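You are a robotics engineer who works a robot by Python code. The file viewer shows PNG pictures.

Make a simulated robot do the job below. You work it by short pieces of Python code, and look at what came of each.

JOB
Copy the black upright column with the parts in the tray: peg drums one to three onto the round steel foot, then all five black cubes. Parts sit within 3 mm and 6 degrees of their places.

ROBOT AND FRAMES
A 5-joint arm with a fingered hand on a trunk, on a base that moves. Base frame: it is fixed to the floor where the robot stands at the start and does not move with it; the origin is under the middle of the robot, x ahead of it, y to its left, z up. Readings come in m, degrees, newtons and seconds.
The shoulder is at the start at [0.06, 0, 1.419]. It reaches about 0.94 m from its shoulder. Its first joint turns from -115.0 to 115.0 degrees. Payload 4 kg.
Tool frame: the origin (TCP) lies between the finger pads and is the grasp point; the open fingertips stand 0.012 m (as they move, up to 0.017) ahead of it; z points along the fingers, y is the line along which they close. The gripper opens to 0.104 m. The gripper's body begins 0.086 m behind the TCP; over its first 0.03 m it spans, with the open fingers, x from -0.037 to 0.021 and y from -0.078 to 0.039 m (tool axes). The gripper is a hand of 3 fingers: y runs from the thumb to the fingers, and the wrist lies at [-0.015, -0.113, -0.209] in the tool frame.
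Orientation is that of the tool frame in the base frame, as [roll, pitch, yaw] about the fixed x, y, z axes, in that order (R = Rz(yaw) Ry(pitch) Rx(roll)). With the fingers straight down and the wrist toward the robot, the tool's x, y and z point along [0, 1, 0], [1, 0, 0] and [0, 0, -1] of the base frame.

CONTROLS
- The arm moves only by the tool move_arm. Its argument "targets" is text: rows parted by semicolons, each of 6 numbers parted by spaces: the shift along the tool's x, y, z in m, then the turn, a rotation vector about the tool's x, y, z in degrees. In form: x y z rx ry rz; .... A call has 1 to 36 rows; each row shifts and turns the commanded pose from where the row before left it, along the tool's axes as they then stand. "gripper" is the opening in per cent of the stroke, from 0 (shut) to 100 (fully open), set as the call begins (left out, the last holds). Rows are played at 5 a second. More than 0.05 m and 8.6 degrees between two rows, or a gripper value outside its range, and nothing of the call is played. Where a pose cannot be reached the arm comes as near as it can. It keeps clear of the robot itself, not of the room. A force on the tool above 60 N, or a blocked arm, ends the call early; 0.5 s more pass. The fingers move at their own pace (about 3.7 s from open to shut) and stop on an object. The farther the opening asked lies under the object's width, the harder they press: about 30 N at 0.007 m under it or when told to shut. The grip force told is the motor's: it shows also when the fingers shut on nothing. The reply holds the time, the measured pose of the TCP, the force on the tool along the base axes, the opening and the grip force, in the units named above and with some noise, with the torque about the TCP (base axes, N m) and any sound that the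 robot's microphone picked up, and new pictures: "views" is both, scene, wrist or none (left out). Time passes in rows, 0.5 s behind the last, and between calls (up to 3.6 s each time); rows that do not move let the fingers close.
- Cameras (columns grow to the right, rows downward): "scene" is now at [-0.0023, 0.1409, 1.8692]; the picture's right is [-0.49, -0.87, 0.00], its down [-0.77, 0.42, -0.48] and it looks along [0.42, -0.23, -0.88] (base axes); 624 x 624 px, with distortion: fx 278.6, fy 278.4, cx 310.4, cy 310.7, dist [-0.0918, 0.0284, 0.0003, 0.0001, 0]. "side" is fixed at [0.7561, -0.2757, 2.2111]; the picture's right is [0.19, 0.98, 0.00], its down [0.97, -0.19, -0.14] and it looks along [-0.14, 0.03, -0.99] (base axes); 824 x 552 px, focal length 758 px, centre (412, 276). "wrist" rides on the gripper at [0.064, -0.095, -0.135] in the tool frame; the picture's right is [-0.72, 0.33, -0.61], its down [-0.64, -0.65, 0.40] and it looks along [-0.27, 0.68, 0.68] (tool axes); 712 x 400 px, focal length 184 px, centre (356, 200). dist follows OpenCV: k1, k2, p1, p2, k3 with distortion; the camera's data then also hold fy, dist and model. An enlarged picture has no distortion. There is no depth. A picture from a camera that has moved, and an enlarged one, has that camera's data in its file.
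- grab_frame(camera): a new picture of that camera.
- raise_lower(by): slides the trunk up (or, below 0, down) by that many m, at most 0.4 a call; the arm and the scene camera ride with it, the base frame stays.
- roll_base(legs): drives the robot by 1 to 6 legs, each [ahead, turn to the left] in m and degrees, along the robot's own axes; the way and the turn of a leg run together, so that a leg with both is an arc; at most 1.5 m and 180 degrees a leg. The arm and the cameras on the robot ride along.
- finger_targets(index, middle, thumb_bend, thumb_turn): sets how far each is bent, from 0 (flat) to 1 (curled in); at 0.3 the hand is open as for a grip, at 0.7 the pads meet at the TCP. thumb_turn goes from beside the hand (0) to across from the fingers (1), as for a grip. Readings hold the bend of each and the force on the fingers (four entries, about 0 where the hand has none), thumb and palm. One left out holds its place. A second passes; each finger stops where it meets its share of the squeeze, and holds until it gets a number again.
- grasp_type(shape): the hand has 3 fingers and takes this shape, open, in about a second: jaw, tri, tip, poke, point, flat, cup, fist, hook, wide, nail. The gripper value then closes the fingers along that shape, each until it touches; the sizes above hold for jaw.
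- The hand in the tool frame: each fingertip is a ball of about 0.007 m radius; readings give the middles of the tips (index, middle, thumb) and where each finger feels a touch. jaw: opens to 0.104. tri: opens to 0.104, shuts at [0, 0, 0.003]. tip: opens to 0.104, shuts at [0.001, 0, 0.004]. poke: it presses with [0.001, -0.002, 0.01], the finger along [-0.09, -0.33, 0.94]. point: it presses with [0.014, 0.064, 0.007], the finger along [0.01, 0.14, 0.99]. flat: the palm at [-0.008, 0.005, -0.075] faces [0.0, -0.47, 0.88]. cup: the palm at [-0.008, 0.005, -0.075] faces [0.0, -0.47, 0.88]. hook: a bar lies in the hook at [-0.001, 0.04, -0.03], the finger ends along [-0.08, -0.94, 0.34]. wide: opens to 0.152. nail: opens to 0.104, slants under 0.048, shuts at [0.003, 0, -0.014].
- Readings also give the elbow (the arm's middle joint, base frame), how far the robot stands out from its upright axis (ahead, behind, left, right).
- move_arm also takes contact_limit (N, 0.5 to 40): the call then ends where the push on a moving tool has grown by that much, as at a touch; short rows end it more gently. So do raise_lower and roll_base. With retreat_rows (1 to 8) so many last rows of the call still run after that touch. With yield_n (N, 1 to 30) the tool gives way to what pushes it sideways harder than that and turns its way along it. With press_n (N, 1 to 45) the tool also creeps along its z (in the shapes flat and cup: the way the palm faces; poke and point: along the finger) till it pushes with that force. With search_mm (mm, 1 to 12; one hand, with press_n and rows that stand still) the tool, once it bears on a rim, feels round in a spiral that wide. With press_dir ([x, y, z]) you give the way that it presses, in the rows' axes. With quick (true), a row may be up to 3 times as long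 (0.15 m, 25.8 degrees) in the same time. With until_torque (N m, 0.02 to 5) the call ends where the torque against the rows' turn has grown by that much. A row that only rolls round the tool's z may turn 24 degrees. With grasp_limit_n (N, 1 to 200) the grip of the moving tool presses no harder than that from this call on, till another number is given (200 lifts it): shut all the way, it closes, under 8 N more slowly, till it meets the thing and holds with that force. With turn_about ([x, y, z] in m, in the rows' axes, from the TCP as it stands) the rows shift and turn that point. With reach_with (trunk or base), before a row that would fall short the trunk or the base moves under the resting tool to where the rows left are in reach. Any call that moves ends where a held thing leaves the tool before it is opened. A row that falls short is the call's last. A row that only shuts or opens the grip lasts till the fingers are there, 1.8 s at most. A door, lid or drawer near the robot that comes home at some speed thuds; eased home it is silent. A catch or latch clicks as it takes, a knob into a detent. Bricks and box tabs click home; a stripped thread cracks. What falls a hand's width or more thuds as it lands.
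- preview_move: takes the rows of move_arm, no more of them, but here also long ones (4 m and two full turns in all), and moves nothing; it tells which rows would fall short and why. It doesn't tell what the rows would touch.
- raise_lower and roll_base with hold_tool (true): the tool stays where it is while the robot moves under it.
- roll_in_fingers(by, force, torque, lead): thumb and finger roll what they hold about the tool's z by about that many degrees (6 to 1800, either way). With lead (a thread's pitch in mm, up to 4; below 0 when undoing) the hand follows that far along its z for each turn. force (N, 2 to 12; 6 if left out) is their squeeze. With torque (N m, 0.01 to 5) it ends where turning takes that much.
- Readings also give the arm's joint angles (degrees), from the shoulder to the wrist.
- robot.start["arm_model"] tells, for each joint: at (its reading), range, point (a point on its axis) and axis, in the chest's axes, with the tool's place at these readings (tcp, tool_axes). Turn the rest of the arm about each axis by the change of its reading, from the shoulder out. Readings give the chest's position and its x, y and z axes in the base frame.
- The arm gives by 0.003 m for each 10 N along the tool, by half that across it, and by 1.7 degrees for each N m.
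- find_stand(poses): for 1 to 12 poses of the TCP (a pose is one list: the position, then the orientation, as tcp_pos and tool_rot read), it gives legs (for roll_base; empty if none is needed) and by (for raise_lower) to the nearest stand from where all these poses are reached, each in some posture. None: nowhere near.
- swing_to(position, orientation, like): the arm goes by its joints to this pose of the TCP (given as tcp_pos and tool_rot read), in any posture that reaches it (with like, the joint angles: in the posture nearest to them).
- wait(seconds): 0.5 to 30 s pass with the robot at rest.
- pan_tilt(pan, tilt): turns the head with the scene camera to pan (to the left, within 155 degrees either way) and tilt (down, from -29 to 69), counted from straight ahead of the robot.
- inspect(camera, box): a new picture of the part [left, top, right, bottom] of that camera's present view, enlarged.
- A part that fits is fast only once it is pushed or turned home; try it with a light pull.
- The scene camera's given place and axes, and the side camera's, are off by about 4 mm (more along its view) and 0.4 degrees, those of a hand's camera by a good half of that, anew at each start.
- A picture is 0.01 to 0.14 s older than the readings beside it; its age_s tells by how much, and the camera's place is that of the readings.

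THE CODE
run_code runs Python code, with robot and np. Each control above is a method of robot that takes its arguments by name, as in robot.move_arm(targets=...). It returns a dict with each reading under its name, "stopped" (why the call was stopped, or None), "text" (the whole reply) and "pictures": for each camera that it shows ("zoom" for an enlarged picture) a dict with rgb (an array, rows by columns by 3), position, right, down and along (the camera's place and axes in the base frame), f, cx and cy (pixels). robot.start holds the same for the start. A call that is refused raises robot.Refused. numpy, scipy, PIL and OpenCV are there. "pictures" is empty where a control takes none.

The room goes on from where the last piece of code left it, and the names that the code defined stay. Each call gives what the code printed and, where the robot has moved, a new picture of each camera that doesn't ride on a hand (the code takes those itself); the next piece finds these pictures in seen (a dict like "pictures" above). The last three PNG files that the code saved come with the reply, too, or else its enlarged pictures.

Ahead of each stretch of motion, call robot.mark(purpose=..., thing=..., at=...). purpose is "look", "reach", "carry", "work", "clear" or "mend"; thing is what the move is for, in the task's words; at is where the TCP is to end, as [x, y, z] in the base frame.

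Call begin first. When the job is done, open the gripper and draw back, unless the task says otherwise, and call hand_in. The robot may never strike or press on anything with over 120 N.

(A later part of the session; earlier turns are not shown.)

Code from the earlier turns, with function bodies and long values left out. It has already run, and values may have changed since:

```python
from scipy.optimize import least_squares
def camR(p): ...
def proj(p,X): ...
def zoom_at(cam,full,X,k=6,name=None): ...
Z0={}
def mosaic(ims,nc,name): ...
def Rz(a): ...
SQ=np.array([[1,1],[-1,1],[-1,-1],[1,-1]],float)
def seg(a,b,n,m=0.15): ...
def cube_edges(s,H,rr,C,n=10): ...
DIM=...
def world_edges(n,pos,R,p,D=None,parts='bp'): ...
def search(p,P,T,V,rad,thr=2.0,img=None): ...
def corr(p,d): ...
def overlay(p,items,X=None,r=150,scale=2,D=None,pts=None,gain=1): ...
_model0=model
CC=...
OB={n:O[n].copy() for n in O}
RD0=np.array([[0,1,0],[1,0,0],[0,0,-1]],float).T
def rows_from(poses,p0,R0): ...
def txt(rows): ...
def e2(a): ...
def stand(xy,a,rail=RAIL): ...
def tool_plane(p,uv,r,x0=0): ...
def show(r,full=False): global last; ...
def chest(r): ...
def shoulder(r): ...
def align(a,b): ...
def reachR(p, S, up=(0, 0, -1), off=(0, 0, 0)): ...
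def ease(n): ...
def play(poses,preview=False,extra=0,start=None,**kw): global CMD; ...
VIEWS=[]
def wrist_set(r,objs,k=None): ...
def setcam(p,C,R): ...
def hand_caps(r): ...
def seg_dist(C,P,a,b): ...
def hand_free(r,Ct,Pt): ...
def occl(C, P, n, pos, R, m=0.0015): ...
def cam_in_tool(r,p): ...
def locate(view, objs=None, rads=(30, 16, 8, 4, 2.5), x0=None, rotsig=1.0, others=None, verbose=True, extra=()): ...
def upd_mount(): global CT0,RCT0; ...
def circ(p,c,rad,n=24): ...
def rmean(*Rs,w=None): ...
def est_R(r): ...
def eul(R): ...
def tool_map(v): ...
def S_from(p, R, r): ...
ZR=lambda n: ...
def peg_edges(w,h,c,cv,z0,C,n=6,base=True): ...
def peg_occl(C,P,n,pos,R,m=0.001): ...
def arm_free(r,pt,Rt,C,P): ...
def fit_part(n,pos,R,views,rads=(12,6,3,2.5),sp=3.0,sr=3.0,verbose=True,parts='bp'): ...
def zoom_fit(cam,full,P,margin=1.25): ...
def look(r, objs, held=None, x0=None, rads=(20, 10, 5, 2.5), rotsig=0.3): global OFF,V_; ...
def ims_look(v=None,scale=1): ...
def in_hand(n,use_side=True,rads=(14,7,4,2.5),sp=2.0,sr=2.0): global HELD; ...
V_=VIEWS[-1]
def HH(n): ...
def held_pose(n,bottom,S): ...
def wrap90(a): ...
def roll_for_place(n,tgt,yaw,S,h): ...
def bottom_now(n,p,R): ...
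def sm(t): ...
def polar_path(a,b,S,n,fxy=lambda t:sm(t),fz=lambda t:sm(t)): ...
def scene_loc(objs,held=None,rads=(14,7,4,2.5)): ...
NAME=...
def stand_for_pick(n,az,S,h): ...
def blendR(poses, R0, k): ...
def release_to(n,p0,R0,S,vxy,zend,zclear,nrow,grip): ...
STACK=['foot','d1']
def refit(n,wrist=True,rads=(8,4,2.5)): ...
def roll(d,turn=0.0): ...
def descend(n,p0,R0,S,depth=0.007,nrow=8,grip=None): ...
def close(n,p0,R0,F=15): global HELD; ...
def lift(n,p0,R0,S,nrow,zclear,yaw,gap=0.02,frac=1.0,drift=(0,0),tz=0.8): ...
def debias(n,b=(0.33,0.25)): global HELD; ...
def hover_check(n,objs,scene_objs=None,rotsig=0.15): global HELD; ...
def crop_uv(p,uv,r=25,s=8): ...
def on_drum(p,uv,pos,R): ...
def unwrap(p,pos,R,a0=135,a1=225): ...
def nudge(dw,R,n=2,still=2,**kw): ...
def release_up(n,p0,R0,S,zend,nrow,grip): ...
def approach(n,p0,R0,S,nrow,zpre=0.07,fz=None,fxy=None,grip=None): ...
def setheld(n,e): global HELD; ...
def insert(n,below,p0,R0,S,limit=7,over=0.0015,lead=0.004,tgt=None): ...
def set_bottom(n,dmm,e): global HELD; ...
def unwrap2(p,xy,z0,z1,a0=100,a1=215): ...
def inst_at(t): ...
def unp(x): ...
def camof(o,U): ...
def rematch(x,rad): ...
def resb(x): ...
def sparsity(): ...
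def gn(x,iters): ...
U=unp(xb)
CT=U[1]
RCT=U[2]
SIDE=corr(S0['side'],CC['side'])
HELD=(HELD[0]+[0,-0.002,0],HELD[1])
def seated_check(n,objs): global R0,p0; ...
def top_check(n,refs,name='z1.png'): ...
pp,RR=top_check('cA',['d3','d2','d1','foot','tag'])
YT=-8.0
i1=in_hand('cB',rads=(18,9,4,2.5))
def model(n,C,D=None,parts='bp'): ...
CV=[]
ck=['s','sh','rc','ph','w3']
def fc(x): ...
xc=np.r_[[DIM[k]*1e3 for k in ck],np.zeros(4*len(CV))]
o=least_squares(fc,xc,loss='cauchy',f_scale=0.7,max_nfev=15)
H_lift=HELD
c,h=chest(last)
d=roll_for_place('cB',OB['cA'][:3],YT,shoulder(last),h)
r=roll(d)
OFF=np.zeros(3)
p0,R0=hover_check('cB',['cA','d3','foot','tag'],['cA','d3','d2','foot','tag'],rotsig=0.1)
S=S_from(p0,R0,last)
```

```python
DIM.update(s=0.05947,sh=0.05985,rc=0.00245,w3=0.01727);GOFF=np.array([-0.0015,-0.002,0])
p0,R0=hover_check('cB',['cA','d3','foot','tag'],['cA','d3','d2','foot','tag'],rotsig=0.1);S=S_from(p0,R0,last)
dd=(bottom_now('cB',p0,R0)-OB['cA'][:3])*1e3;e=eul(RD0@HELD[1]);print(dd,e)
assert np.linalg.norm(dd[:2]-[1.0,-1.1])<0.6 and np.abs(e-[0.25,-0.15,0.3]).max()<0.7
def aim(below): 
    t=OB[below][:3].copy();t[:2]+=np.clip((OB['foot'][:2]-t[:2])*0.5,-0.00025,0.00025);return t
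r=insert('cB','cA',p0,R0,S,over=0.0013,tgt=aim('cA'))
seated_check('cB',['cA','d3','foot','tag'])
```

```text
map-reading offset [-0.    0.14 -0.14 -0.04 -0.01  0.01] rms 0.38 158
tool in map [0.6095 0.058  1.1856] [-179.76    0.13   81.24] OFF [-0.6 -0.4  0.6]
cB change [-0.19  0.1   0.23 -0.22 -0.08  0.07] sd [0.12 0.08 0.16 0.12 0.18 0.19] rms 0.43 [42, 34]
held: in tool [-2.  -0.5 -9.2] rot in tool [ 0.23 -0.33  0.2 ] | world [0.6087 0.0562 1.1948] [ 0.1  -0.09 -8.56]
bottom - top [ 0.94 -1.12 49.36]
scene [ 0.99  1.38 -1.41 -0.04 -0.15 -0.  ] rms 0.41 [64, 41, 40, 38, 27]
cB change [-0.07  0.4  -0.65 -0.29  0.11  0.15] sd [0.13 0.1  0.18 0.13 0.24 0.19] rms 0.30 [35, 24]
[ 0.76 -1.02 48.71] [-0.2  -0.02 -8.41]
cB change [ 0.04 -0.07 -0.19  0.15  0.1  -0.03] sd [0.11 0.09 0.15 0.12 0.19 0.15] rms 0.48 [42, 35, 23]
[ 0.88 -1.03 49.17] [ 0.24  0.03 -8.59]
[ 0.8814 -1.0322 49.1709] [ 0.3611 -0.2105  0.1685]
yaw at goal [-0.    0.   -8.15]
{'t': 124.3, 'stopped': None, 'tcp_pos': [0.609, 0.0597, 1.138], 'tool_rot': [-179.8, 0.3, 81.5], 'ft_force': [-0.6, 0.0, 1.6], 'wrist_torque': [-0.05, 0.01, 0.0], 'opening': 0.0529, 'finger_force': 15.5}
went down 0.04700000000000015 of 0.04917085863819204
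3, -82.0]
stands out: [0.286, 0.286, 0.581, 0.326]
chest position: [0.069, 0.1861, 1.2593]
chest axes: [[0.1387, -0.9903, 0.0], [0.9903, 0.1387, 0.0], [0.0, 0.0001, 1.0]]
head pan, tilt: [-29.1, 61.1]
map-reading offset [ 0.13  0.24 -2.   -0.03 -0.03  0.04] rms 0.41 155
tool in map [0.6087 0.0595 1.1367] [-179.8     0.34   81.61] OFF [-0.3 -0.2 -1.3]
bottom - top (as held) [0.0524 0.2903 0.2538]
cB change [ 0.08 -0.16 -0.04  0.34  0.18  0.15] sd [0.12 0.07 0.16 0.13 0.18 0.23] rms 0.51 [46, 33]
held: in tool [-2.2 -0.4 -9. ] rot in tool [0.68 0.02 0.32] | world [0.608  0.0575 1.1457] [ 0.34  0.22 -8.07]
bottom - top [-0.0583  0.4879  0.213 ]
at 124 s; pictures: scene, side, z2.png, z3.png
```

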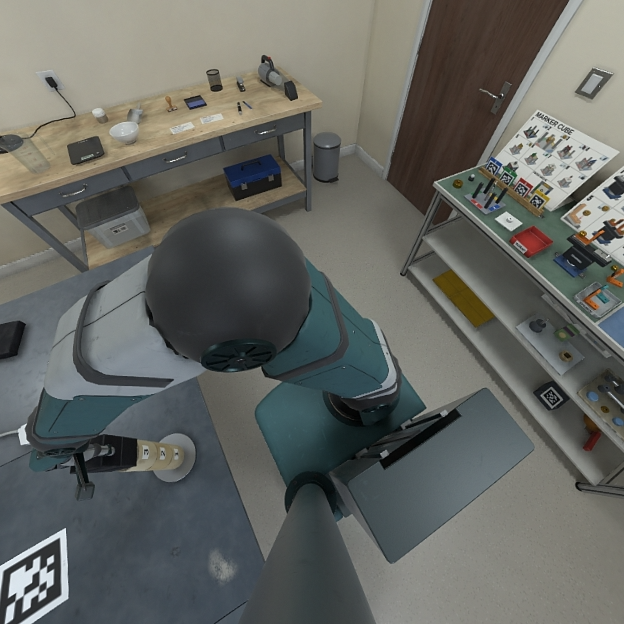

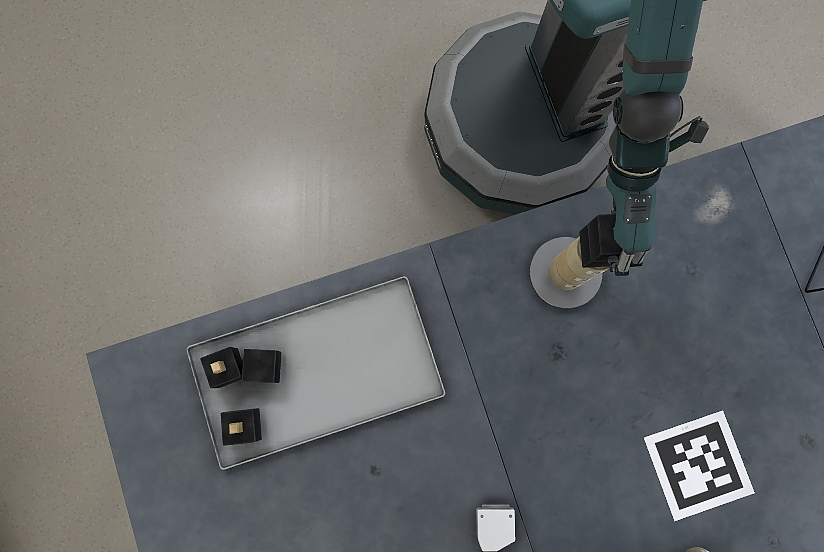

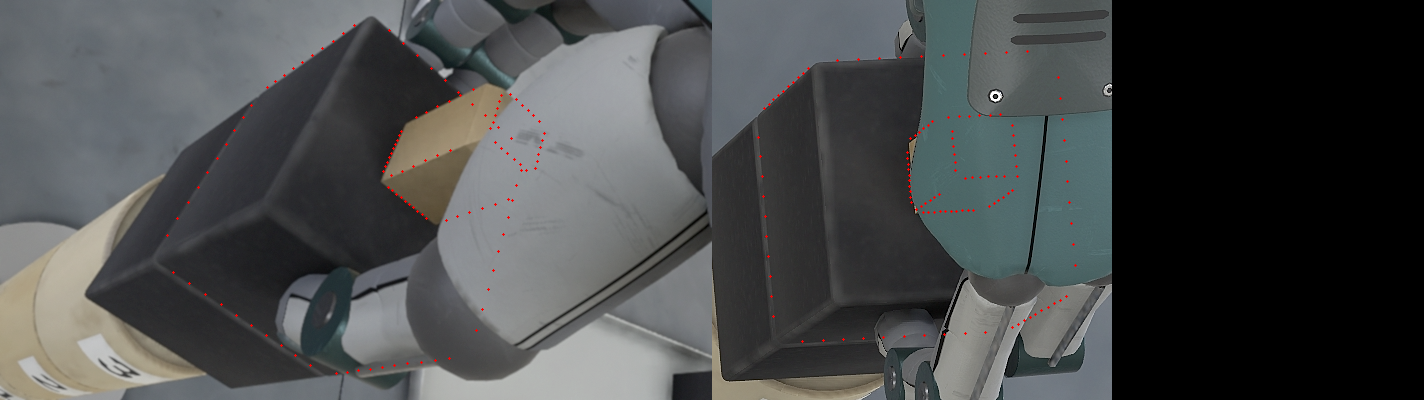

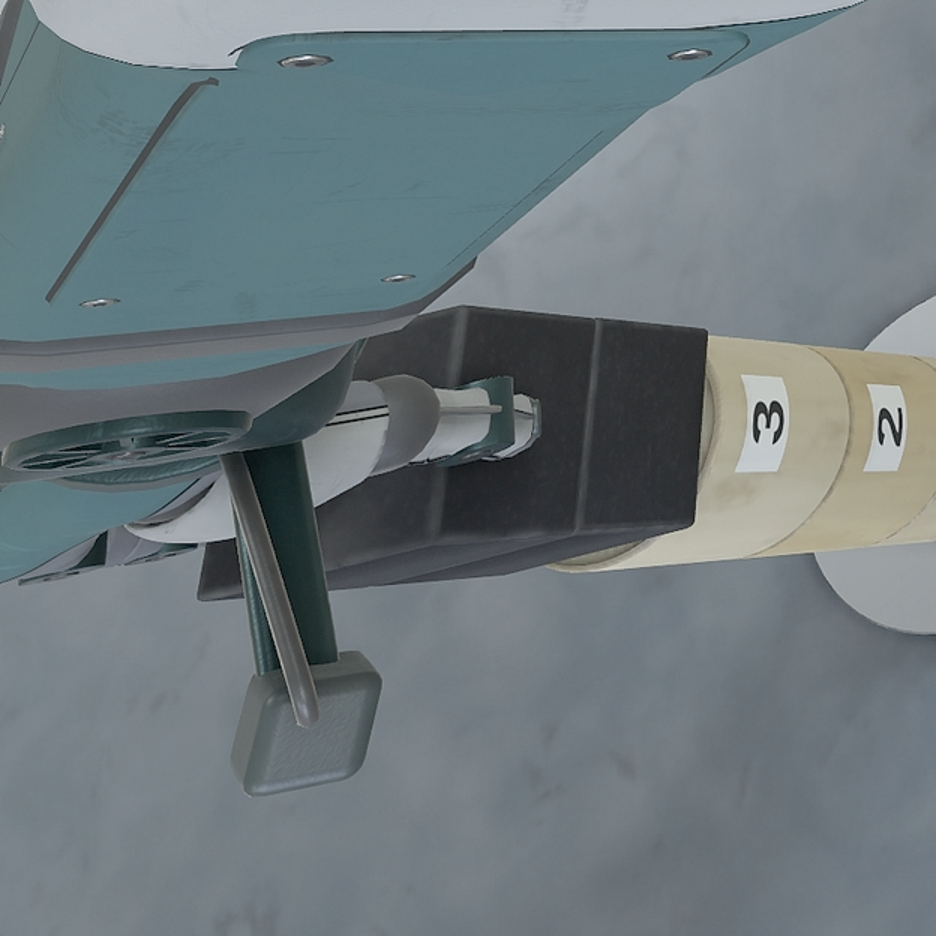

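```python
def to_next(n,nxt,yaw,objs,nrow,daz=-0.6):
    global p0,R0,S,OFF
    below=STACK[-1];STACK.append(n);OB[n]=np.r_[OB[below][:2],OB[below][2]+0.06,yaw];S=S_from(p0,R0,last)
    r=release_up(n,p0,R0,S,OB[n][2]+0.07,6,78)
    assert r['stopped'] is None and r['tcp_pos'][2]>OB[n][2]+0.06 and r['opening']>0.075
    c,h=chest(last);d,vxy=stand_for_pick(nxt,OB[nxt][3]+daz,shoulder(last),h)
    robot.mark(purpose='reach',thing=NAME[nxt],at=[float(v) for v in OB[nxt][:3]-[0,0,0.01]])
    r=roll(d);OFF=np.zeros(3)
    p0,R0=look(r,objs,rotsig=0.1,rads=(12,6,2.5));S=S_from(p0,R0,last);print('azimuth at the cube',eul(reachR(OB[nxt][:3],S,off=GOFF)[1])[2]-90,OB[nxt][3])
    pp,RR,ic=refit(n,wrist=False);OB[n]=np.r_[pp,eul(RR)[2]]
    assert np.linalg.norm(OFF)<0.005
    r=approach(nxt,p0,R0,S,nrow,zpre=0.06)
    p0,R0=look(r,objs,rotsig=0.1);S=S_from(p0,R0,last);mosaic(ims_look()+ic,2,'z2.png')
to_next('cB','cC',-8.1,['cC','cE','cD'],14)
```

```text
{'t': 127.2, 'stopped': None, 'tcp_pos': [0.6088, 0.0601, 1.2141], 'tool_rot': [-179.9, 0.0, 81.0], 'ft_force': [0.1, 0.7, -0.4], 'wrist_torque': [0.0, -0.03, -0.02], 'opening': 0.082, 'finger_force': 0.0}
{'t': 130.8, 'stopped': None, 'tcp_pos': [0.7018, -0.6163, 1.214], 'tool_rot': [-179.9, -0.1, 80.9], 'ft_force': [0.7, -0.4, 0.6], 'wrist_torque': [0.0, 0.01, 0.03], 'opening': 0.082, 'finger_force': 0.0}
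asked 0.6877 rolled 0.6810 side 0.0019 [0.1626, -0.4859, -82.1]
map-reading offset [ 0.78  0.25  1.75  0.01  0.01 -0.01] rms 0.31 248
tool in map [ 0.7025 -0.616   1.2157] [-179.8    -0.12   80.86] OFF [0.7 0.3 1.7]
azimuth at the cube -5.958259123633525 -4.727626217315339
cB change [-0.16  0.46  0.02 -0.02 -0.02  0.08] sd [0.04 0.05 0.1  0.05 0.05 0.16] rms 0.41 [121]
cB rel. foot [ -0.61   0.83 375.02] [-0.02 -0.02 -8.02]
{'t': 134.1, 'stopped': None, 'tcp_pos': [0.7821, -0.5938, 0.8829], 'tool_rot': [180.0, 0.0, 84.0], 'ft_force': [0.0, -0.3, -0.7], 'wrist_torque': [0.02, -0.01, 0.01], 'opening': 0.082, 'finger_force': 0.0}
map-reading offset [-0.47 -1.03 -2.17  0.    0.   -0.  ] rms 0.31 195
tool in map [ 0.7824 -0.5946  0.8824] [-179.99    0.03   84.  ] OFF [ 0.3 -0.8 -0.5]
at 134 s; pictures: scene, side, z2.png
```

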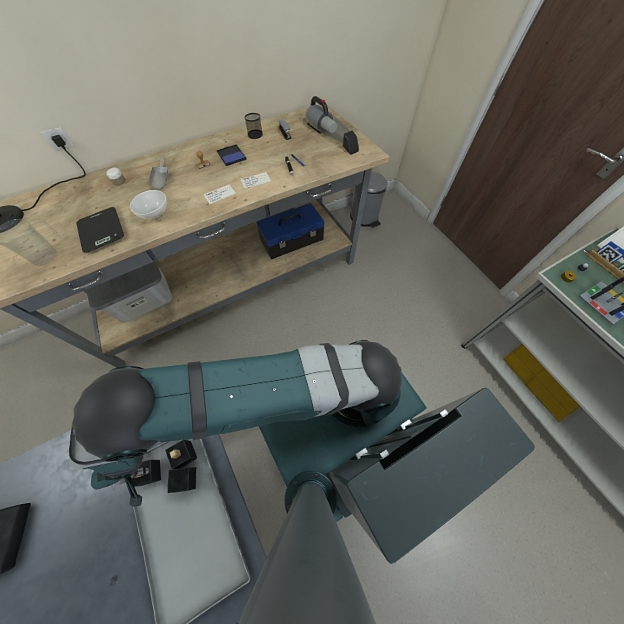

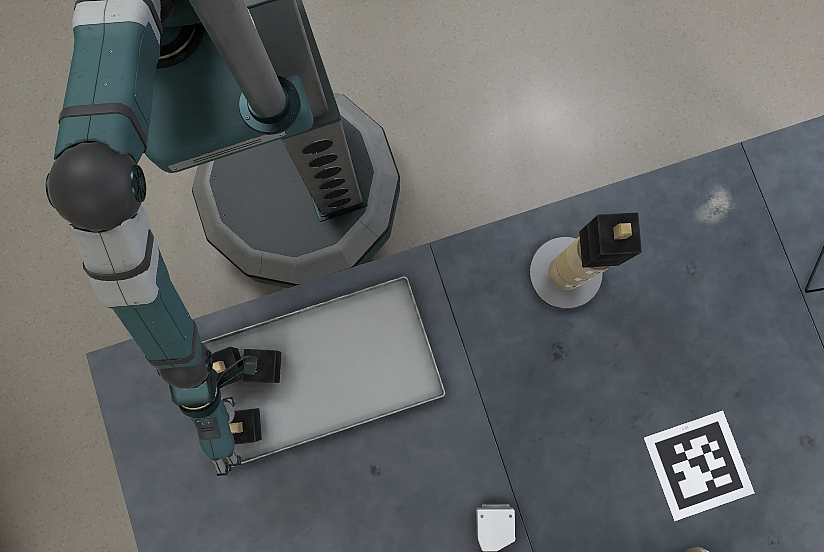

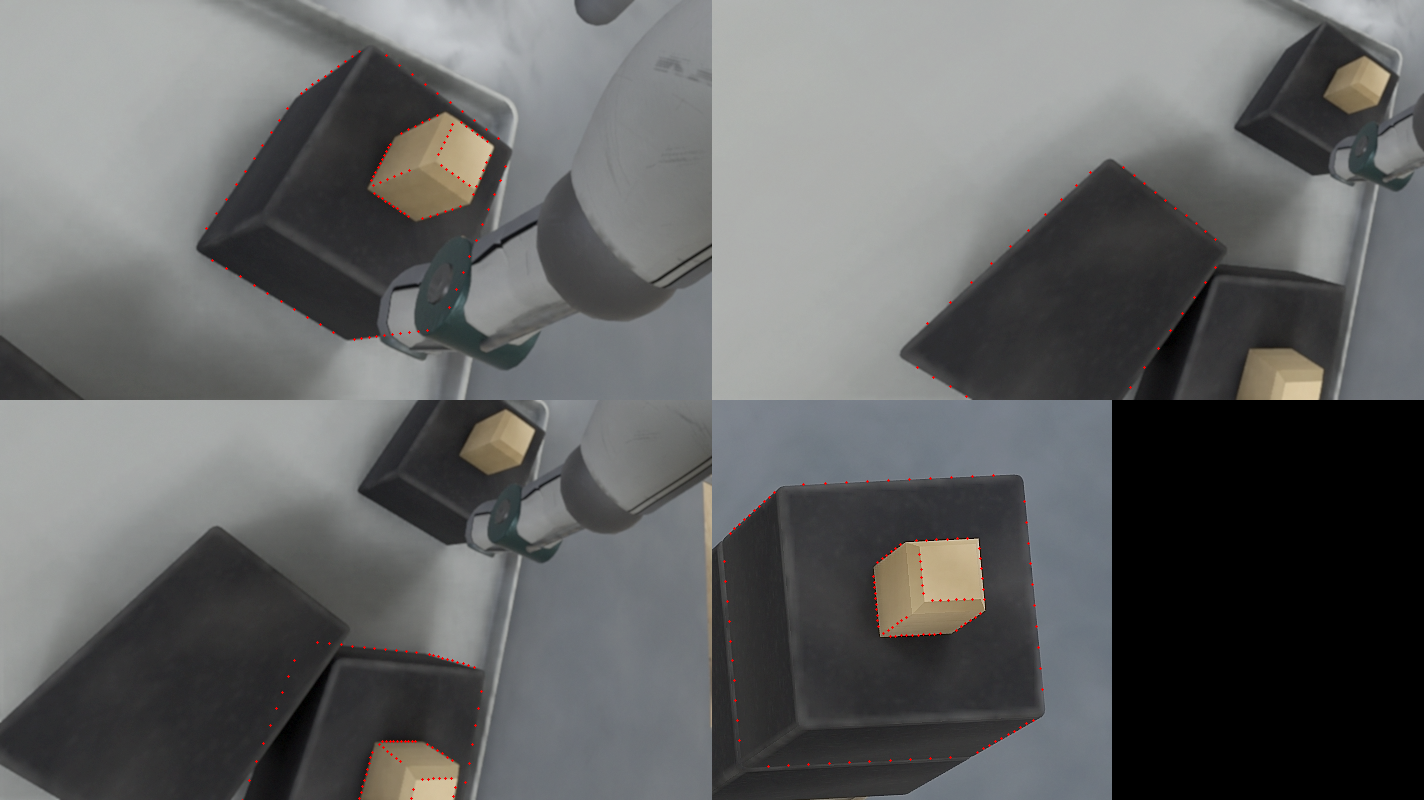

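```python
def pick_lift(n,objs_pre,objs_up,nrow,drift=(0,0)):
    global p0,R0,S,H_lift
    r=descend(n,p0,R0,S,nrow=7,depth=0.011)
    p0,R0=look(r,objs_pre,rotsig=0.1,rads=(10,5,2.5))
    r=close(n,p0,R0)
    assert r['finger_force']>10 and 0.048<r['opening']<0.058
    S=S_from(p0,R0,last)
    r=lift(n,p0,R0,S,nrow,0.865,YT,tz=0.97,gap=0.022,drift=drift)
    p0,R0=look(r,objs_up,held=n,rotsig=0.1,rads=(12,6,2.5));i1=in_hand(n,rads=(18,9,4,2.5));mosaic(i1+ims_look(),2,'z1.png');H_lift=HELD
    gap=bottom_now(n,p0,R0)[2]-OB[STACK[-1]][2]-DIM['ph'];print('gap over the peg',gap)
    assert r['stopped'] is None and gap>0.012 and np.abs(eul(RD0@HELD[1])).max()<2.5 and np.linalg.norm(OFF)<0.004
def carry(n):
    global p0,R0,S,OFF
    below=STACK[-1];c,h=chest(last);d=roll_for_place(n,OB[below][:3],YT,shoulder(last),h)
    r=roll(d);OFF=np.zeros(3)
    p0,R0=hover_check(n,[below,STACK[-2],'foot','tag'],[below,STACK[-2],'d3','foot','tag'],rotsig=0.1)
    S=S_from(p0,R0,last);print('yaw at goal',eul(held_pose(n,OB[below][:3],S)[1]@HELD[1]),HELD[0],eul(RD0@HELD[1]))
    print('with the pose from the lift',(p0+R0@(H_lift[0]-H_lift[1][:,2]*DIM['sh'])-OB[below][:3])*1e3,eul(RD0@H_lift[1]))
pick_lift('cC',['cC','cE'],['cE','cD'],17)
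carry('cC')
```

```text
{'t': 135.8, 'stopped': None, 'tcp_pos': [0.7788, -0.596, 0.8111], 'tool_rot': [180.0, 0.0, 84.0], 'ft_force': [-1.4, -0.6, 0.3], 'wrist_torque': [0.0, 0.04, -0.01], 'opening': 0.082, 'finger_force': 0.2}
map-reading offset [-0.06  0.75  0.69  0.   -0.   -0.02] rms 0.27 76
tool in map [ 0.779  -0.596   0.8113] [-179.92    0.11   83.95] OFF [ 0.2 -0.   0.2]
part in tool [ -1.3  -0.4 -11. ] [ 0.11 -0.08  1.32]
{'t': 137.7, 'stopped': None, 'tcp_pos': [0.7791, -0.5958, 0.8112], 'tool_rot': [180.0, 0.0, 84.0], 'ft_force': [-0.9, 0.2, 0.8], 'wrist_torque': [0.0, -0.02, 0.02], 'opening': 0.053, 'finger_force': 15.1}
[9.3, 5.3, 0.0, 0.1, 14.7, 0.0] [[0.0065, 0.0316, 0.004], [-0.0107, 0.0336, 0.0039], [0.0, -0.0353, 0.0032]] [[0.006, 0.0276, 0.004], [-0.0112, 0.0282, 0.0042], [0.0002, -0.0314, 0.0029]]
planned roll -0.683637683862533 via [ 0.7002 -0.6195  1.1996]
{'t': 141.7, 'stopped': None, 'tcp_pos': [0.6987, -0.617, 1.2478], 'tool_rot': [-180.0, 0.0, 80.6], 'ft_force': [0.6, 1.0, -1.5], 'wrist_torque': [-0.02, 0.0, 0.04], 'opening': 0.0532, 'finger_force': 15.2}
map-reading offset [-0.16 -0.69  1.26  0.    0.02  0.02] rms 0.31 131
tool in map [ 0.6987 -0.6177  1.2493] [-179.94   -0.02   80.53] OFF [ 0.  -0.7  1.5]
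cC change [-0.01 -0.32 -1.67  0.29  0.39 -0.44] sd [0.07 0.11 0.3  0.1  0.11 0.21] rms 0.53 [50, 49]
held: in tool [-1.6 -0.3 -9.3] rot in tool [0.34 0.34 0.88] | world [ 0.6981 -0.6192  1.2586] [ 0.36  0.4  -8.59]
gap over the peg 0.02090529760470835
{'t': 145.5, 'stopped': None, 'tcp_pos': [0.612, 0.0271, 1.2491], 'tool_rot': [-180.0, 0.0, 79.4], 'ft_force': [0.2, -0.8, 0.1], 'wrist_torque': [0.03, -0.01, 0.01], 'opening': 0.0532, 'finger_force': 14.7}
asked -0.6821 rolled -0.6632 side 0.0038 [0.0775, 0.1721, -83.4]
map-reading offset [ 0.71  0.32 -1.67 -0.02 -0.04 -0.  ] rms 0.48 185
tool in map [0.6128 0.0274 1.2475] [-179.94   -0.01   79.38] OFF [ 0.8  0.3 -1.6]
cC change [-0.26  0.07  1.01 -0.04  0.09  0.25] sd [0.14 0.12 0.18 0.15 0.19 0.16] rms 0.39 [48, 28]
held: in tool [ -1.6  -0.6 -10.3] rot in tool [0.29 0.43 1.12] | world [0.6119 0.0259 1.2579] [ 0.3   0.49 -9.49]
bottom - top [  3.74 -31.53  52.39]
scene [ 1.08  1.97 -1.64 -0.09 -0.15  0.  ] rms 0.38 [100, 36, 40, 37, 28]
cC change [-0.38  0.38 -0.37 -0.23 -0.41  0.22] sd [0.14 0.19 0.15 0.24 0.23 0.17] rms 0.34 [25, 30]
[  3.79 -31.39  52.01] [ 0.14  0.04 -9.28]
cC change [ 0.1  -0.09 -0.22  0.2   0.12  0.02] sd [0.15 0.11 0.15 0.14 0.2  0.15] rms 0.48 [48, 27, 30]
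[  3.72 -31.41  52.17] [ 0.48  0.64 -9.47]
yaw at goal [ 0.     -0.     -5.4623] [-0.0016 -0.0005 -0.0101] [0.4688 0.5766 1.1454]
with the pose from the lift [  4.0924 -31.5655  51.3843] [0.3378 0.3447 0.8781]
at 145 s; pictures: scene, side, z1.png, z2.png
```

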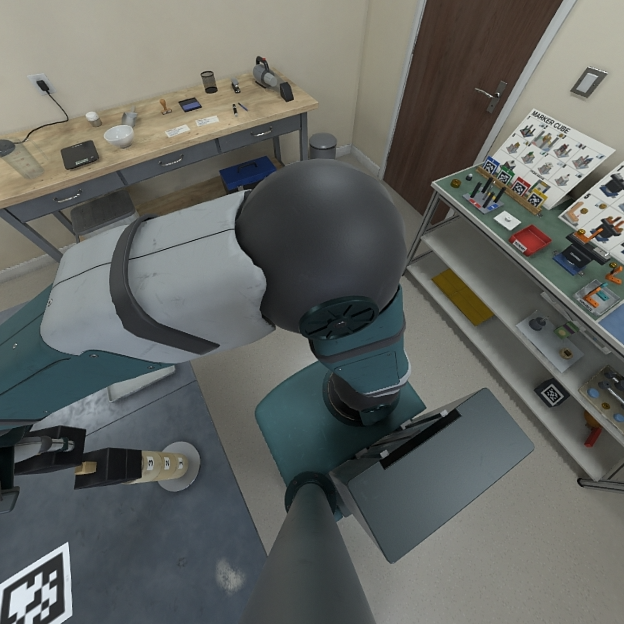

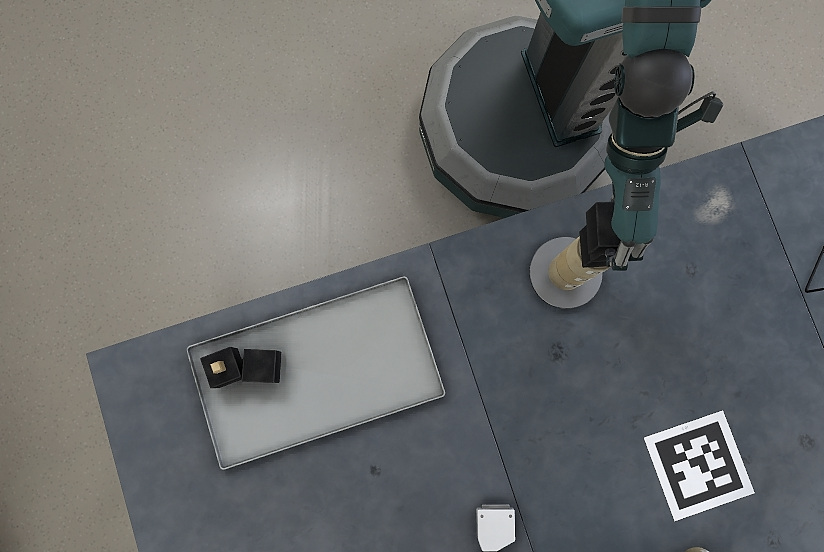

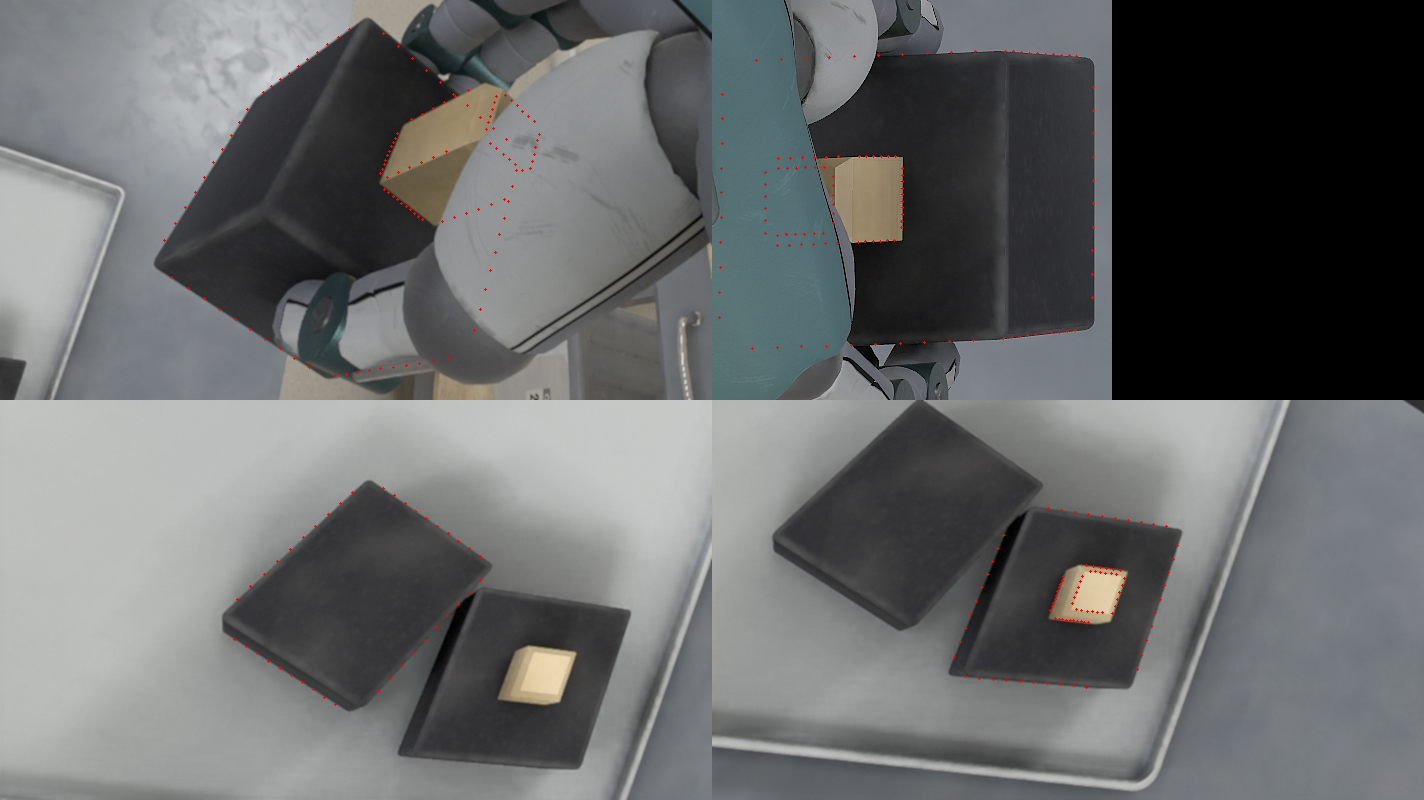

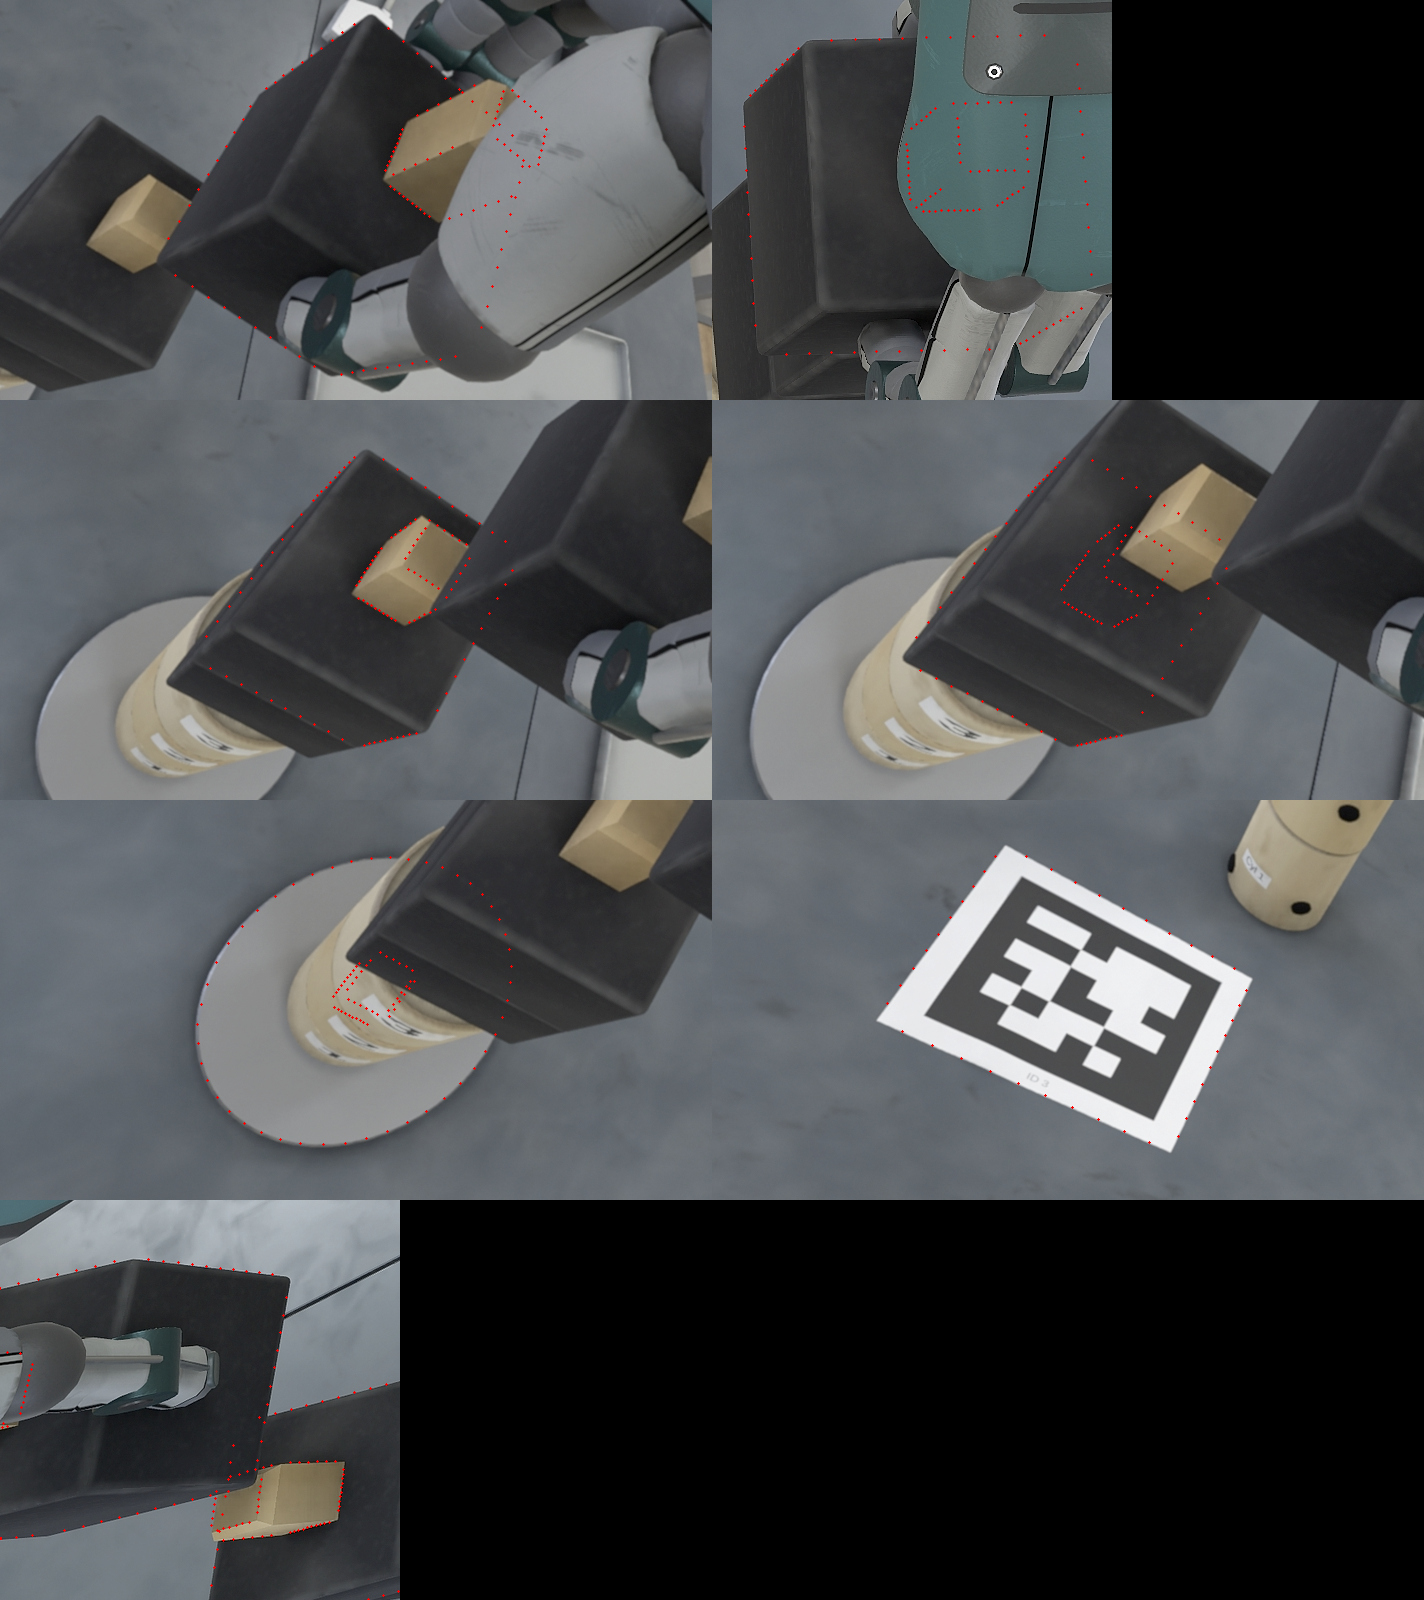

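```python
setheld('cC',[0.25,0.35,1.1]);H_lift=HELD
robot.mark(purpose='carry',thing=NAME['cC'],at=[0.609,0.06,1.196])
carry('cC')
```

```text
{'t': 146.9, 'stopped': None, 'tcp_pos': [0.6107, 0.0488, 1.2477], 'tool_rot': [-180.0, 0.0, 79.4], 'ft_force': [0.8, -0.4, -1.0], 'wrist_torque': [0.0, -0.02, -0.01], 'opening': 0.0532, 'finger_force': 14.9}
asked -0.0207 rolled -0.0197 side -0.0007 [0.0745, 0.1916, -83.3]
map-reading offset [-0.19 -0.36  0.25 -0.02 -0.01  0.03] rms 0.52 159
tool in map [0.6106 0.0484 1.248 ] [-179.93    0.03   79.46] OFF [-0.1 -0.4  0.3]
cC change [-0.04 -0.4  -0.29  0.08  0.18  0.56] sd [0.17 0.12 0.23 0.17 0.23 0.24] rms 0.64 [46, 29]
held: in tool [-1.8 -0.7 -9.8] rot in tool [0.3  0.54 1.66] | world [0.6096 0.0468 1.2578] [ 0.28  0.6  -8.88]
bottom - top [  1.29 -10.66  52.36]
scene [ 1.04  1.29 -2.01 -0.07 -0.16  0.02] rms 0.38 [75, 37, 41, 37, 32]
cC change [-0.47 -0.02 -0.68  0.27 -0.67 -0.17] sd [0.15 0.13 0.17 0.17 0.27 0.21] rms 0.52 [31, 30]
[  1.52 -10.4   51.68] [ 0.65 -0.02 -9.05]
cC change [-0.22 -0.08 -0.44  0.32 -0.26  0.05] sd [0.15 0.11 0.15 0.14 0.22 0.16] rms 0.65 [45, 30, 30]
[  1.34 -10.41  51.92] [ 0.64  0.4  -8.83]
yaw at goal [-0.      0.     -6.8004] [-0.0019 -0.0009 -0.0094] [0.6602 0.3291 1.7153]
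with the pose from the lift [  1.5154 -10.348   52.6479] [0.25 0.35 1.1 ]
at 147 s; pictures: scene, side, z2.png
```

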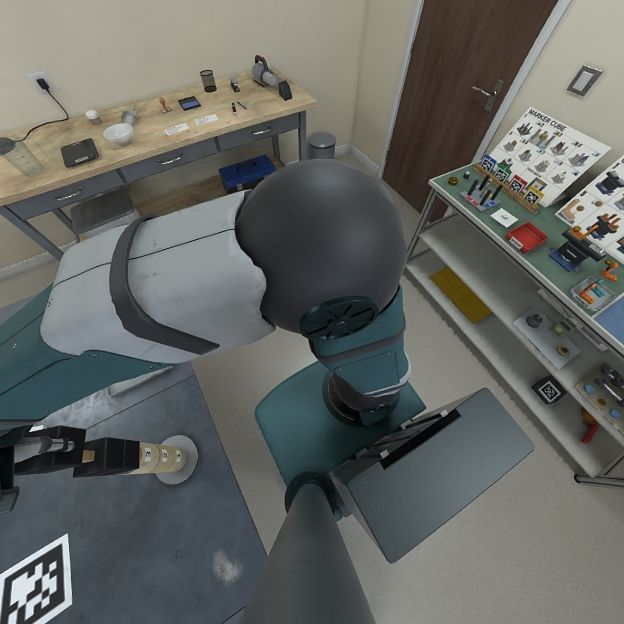

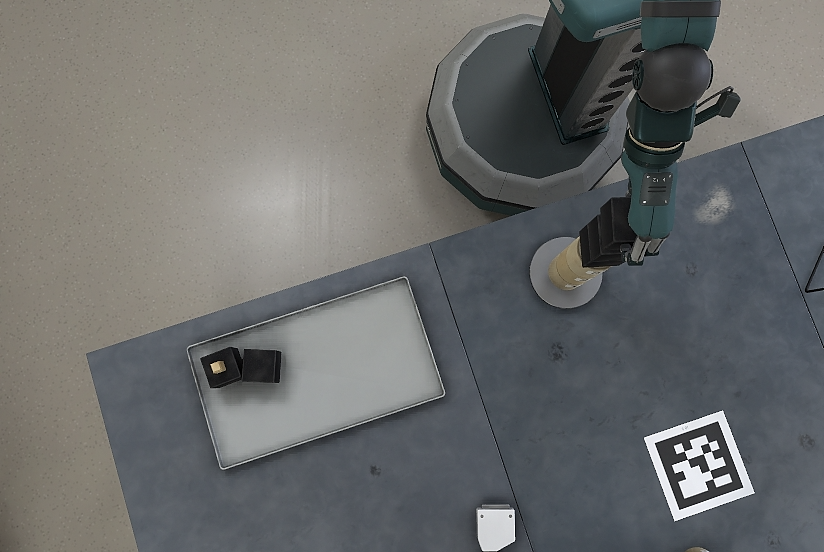

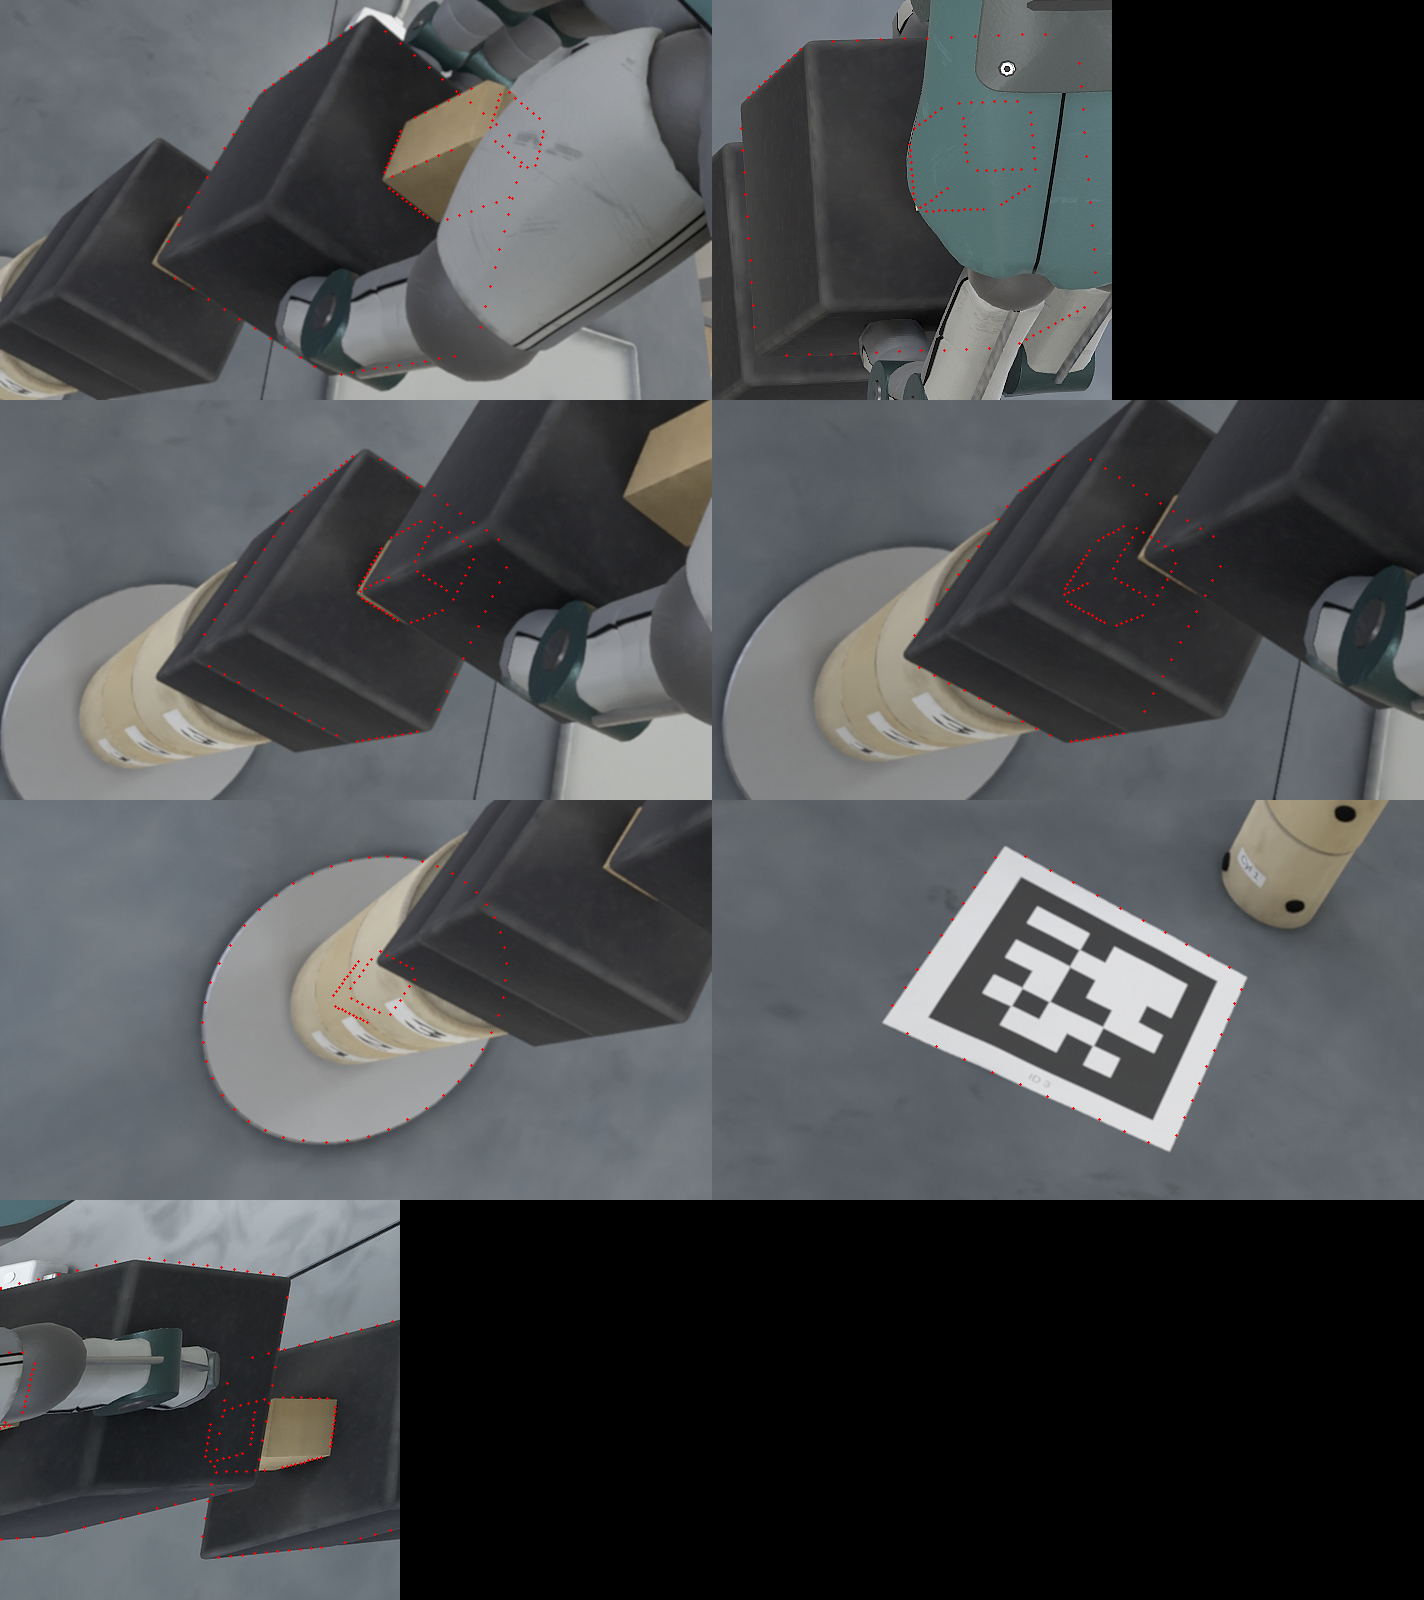

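```python
set_bottom('cC',[1.4,-10.4,52.2],[0.25,0.35,1.15])
r=insert('cC','cB',p0,R0,S,over=0.0015,tgt=aim('cB'))
seated_check('cC',['cB','cA','foot','tag'])
```

```text
yaw at goal [ 0.    0.   -8.01]
{'t': 150.6, 'stopped': None, 'tcp_pos': [0.6099, 0.0593, 1.1962], 'tool_rot': [179.6, 0.1, 80.6], 'ft_force': [0.2, 1.0, 2.8], 'wrist_torque': [0.01, -0.01, -0.01], 'opening': 0.0532, 'finger_force': 15.5}
went down 0.0515000000000001 of 0.052200000000000024
3.3]
stands out: [0.286, 0.286, 0.578, 0.326]
chest position: [0.0766, 0.1909, 1.2592]
chest axes: [[0.1174, -0.9931, 0.0], [0.9931, 0.1174, -0.0001], [0.0001, 0.0, 1.0]]
head pan, tilt: [-29.0, 61.1]
map-reading offset [-0.56  0.17 -0.93 -0.02 -0.01  0.03] rms 0.49 153
tool in map [0.6093 0.0591 1.1956] [179.76   0.13  80.7 ] OFF [-0.6 -0.2 -0.6]
bottom - top (as held) [ 0.3769  0.0981 -0.1852]
cC change [ 0.67 -0.57 -0.03  0.91  0.45  0.12] sd [0.14 0.07 0.15 0.12 0.2  0.19] rms 0.60 [46, 36]
held: in tool [-1.9 -0.1 -9.6] rot in tool [1.09 0.92 1.27] | world [0.6089 0.0572 1.2053] [ 0.95  0.68 -8.03]
bottom - top [ 0.5777  0.48   -0.2039]
at 151 s; pictures: scene, side, z2.png, z3.png
```

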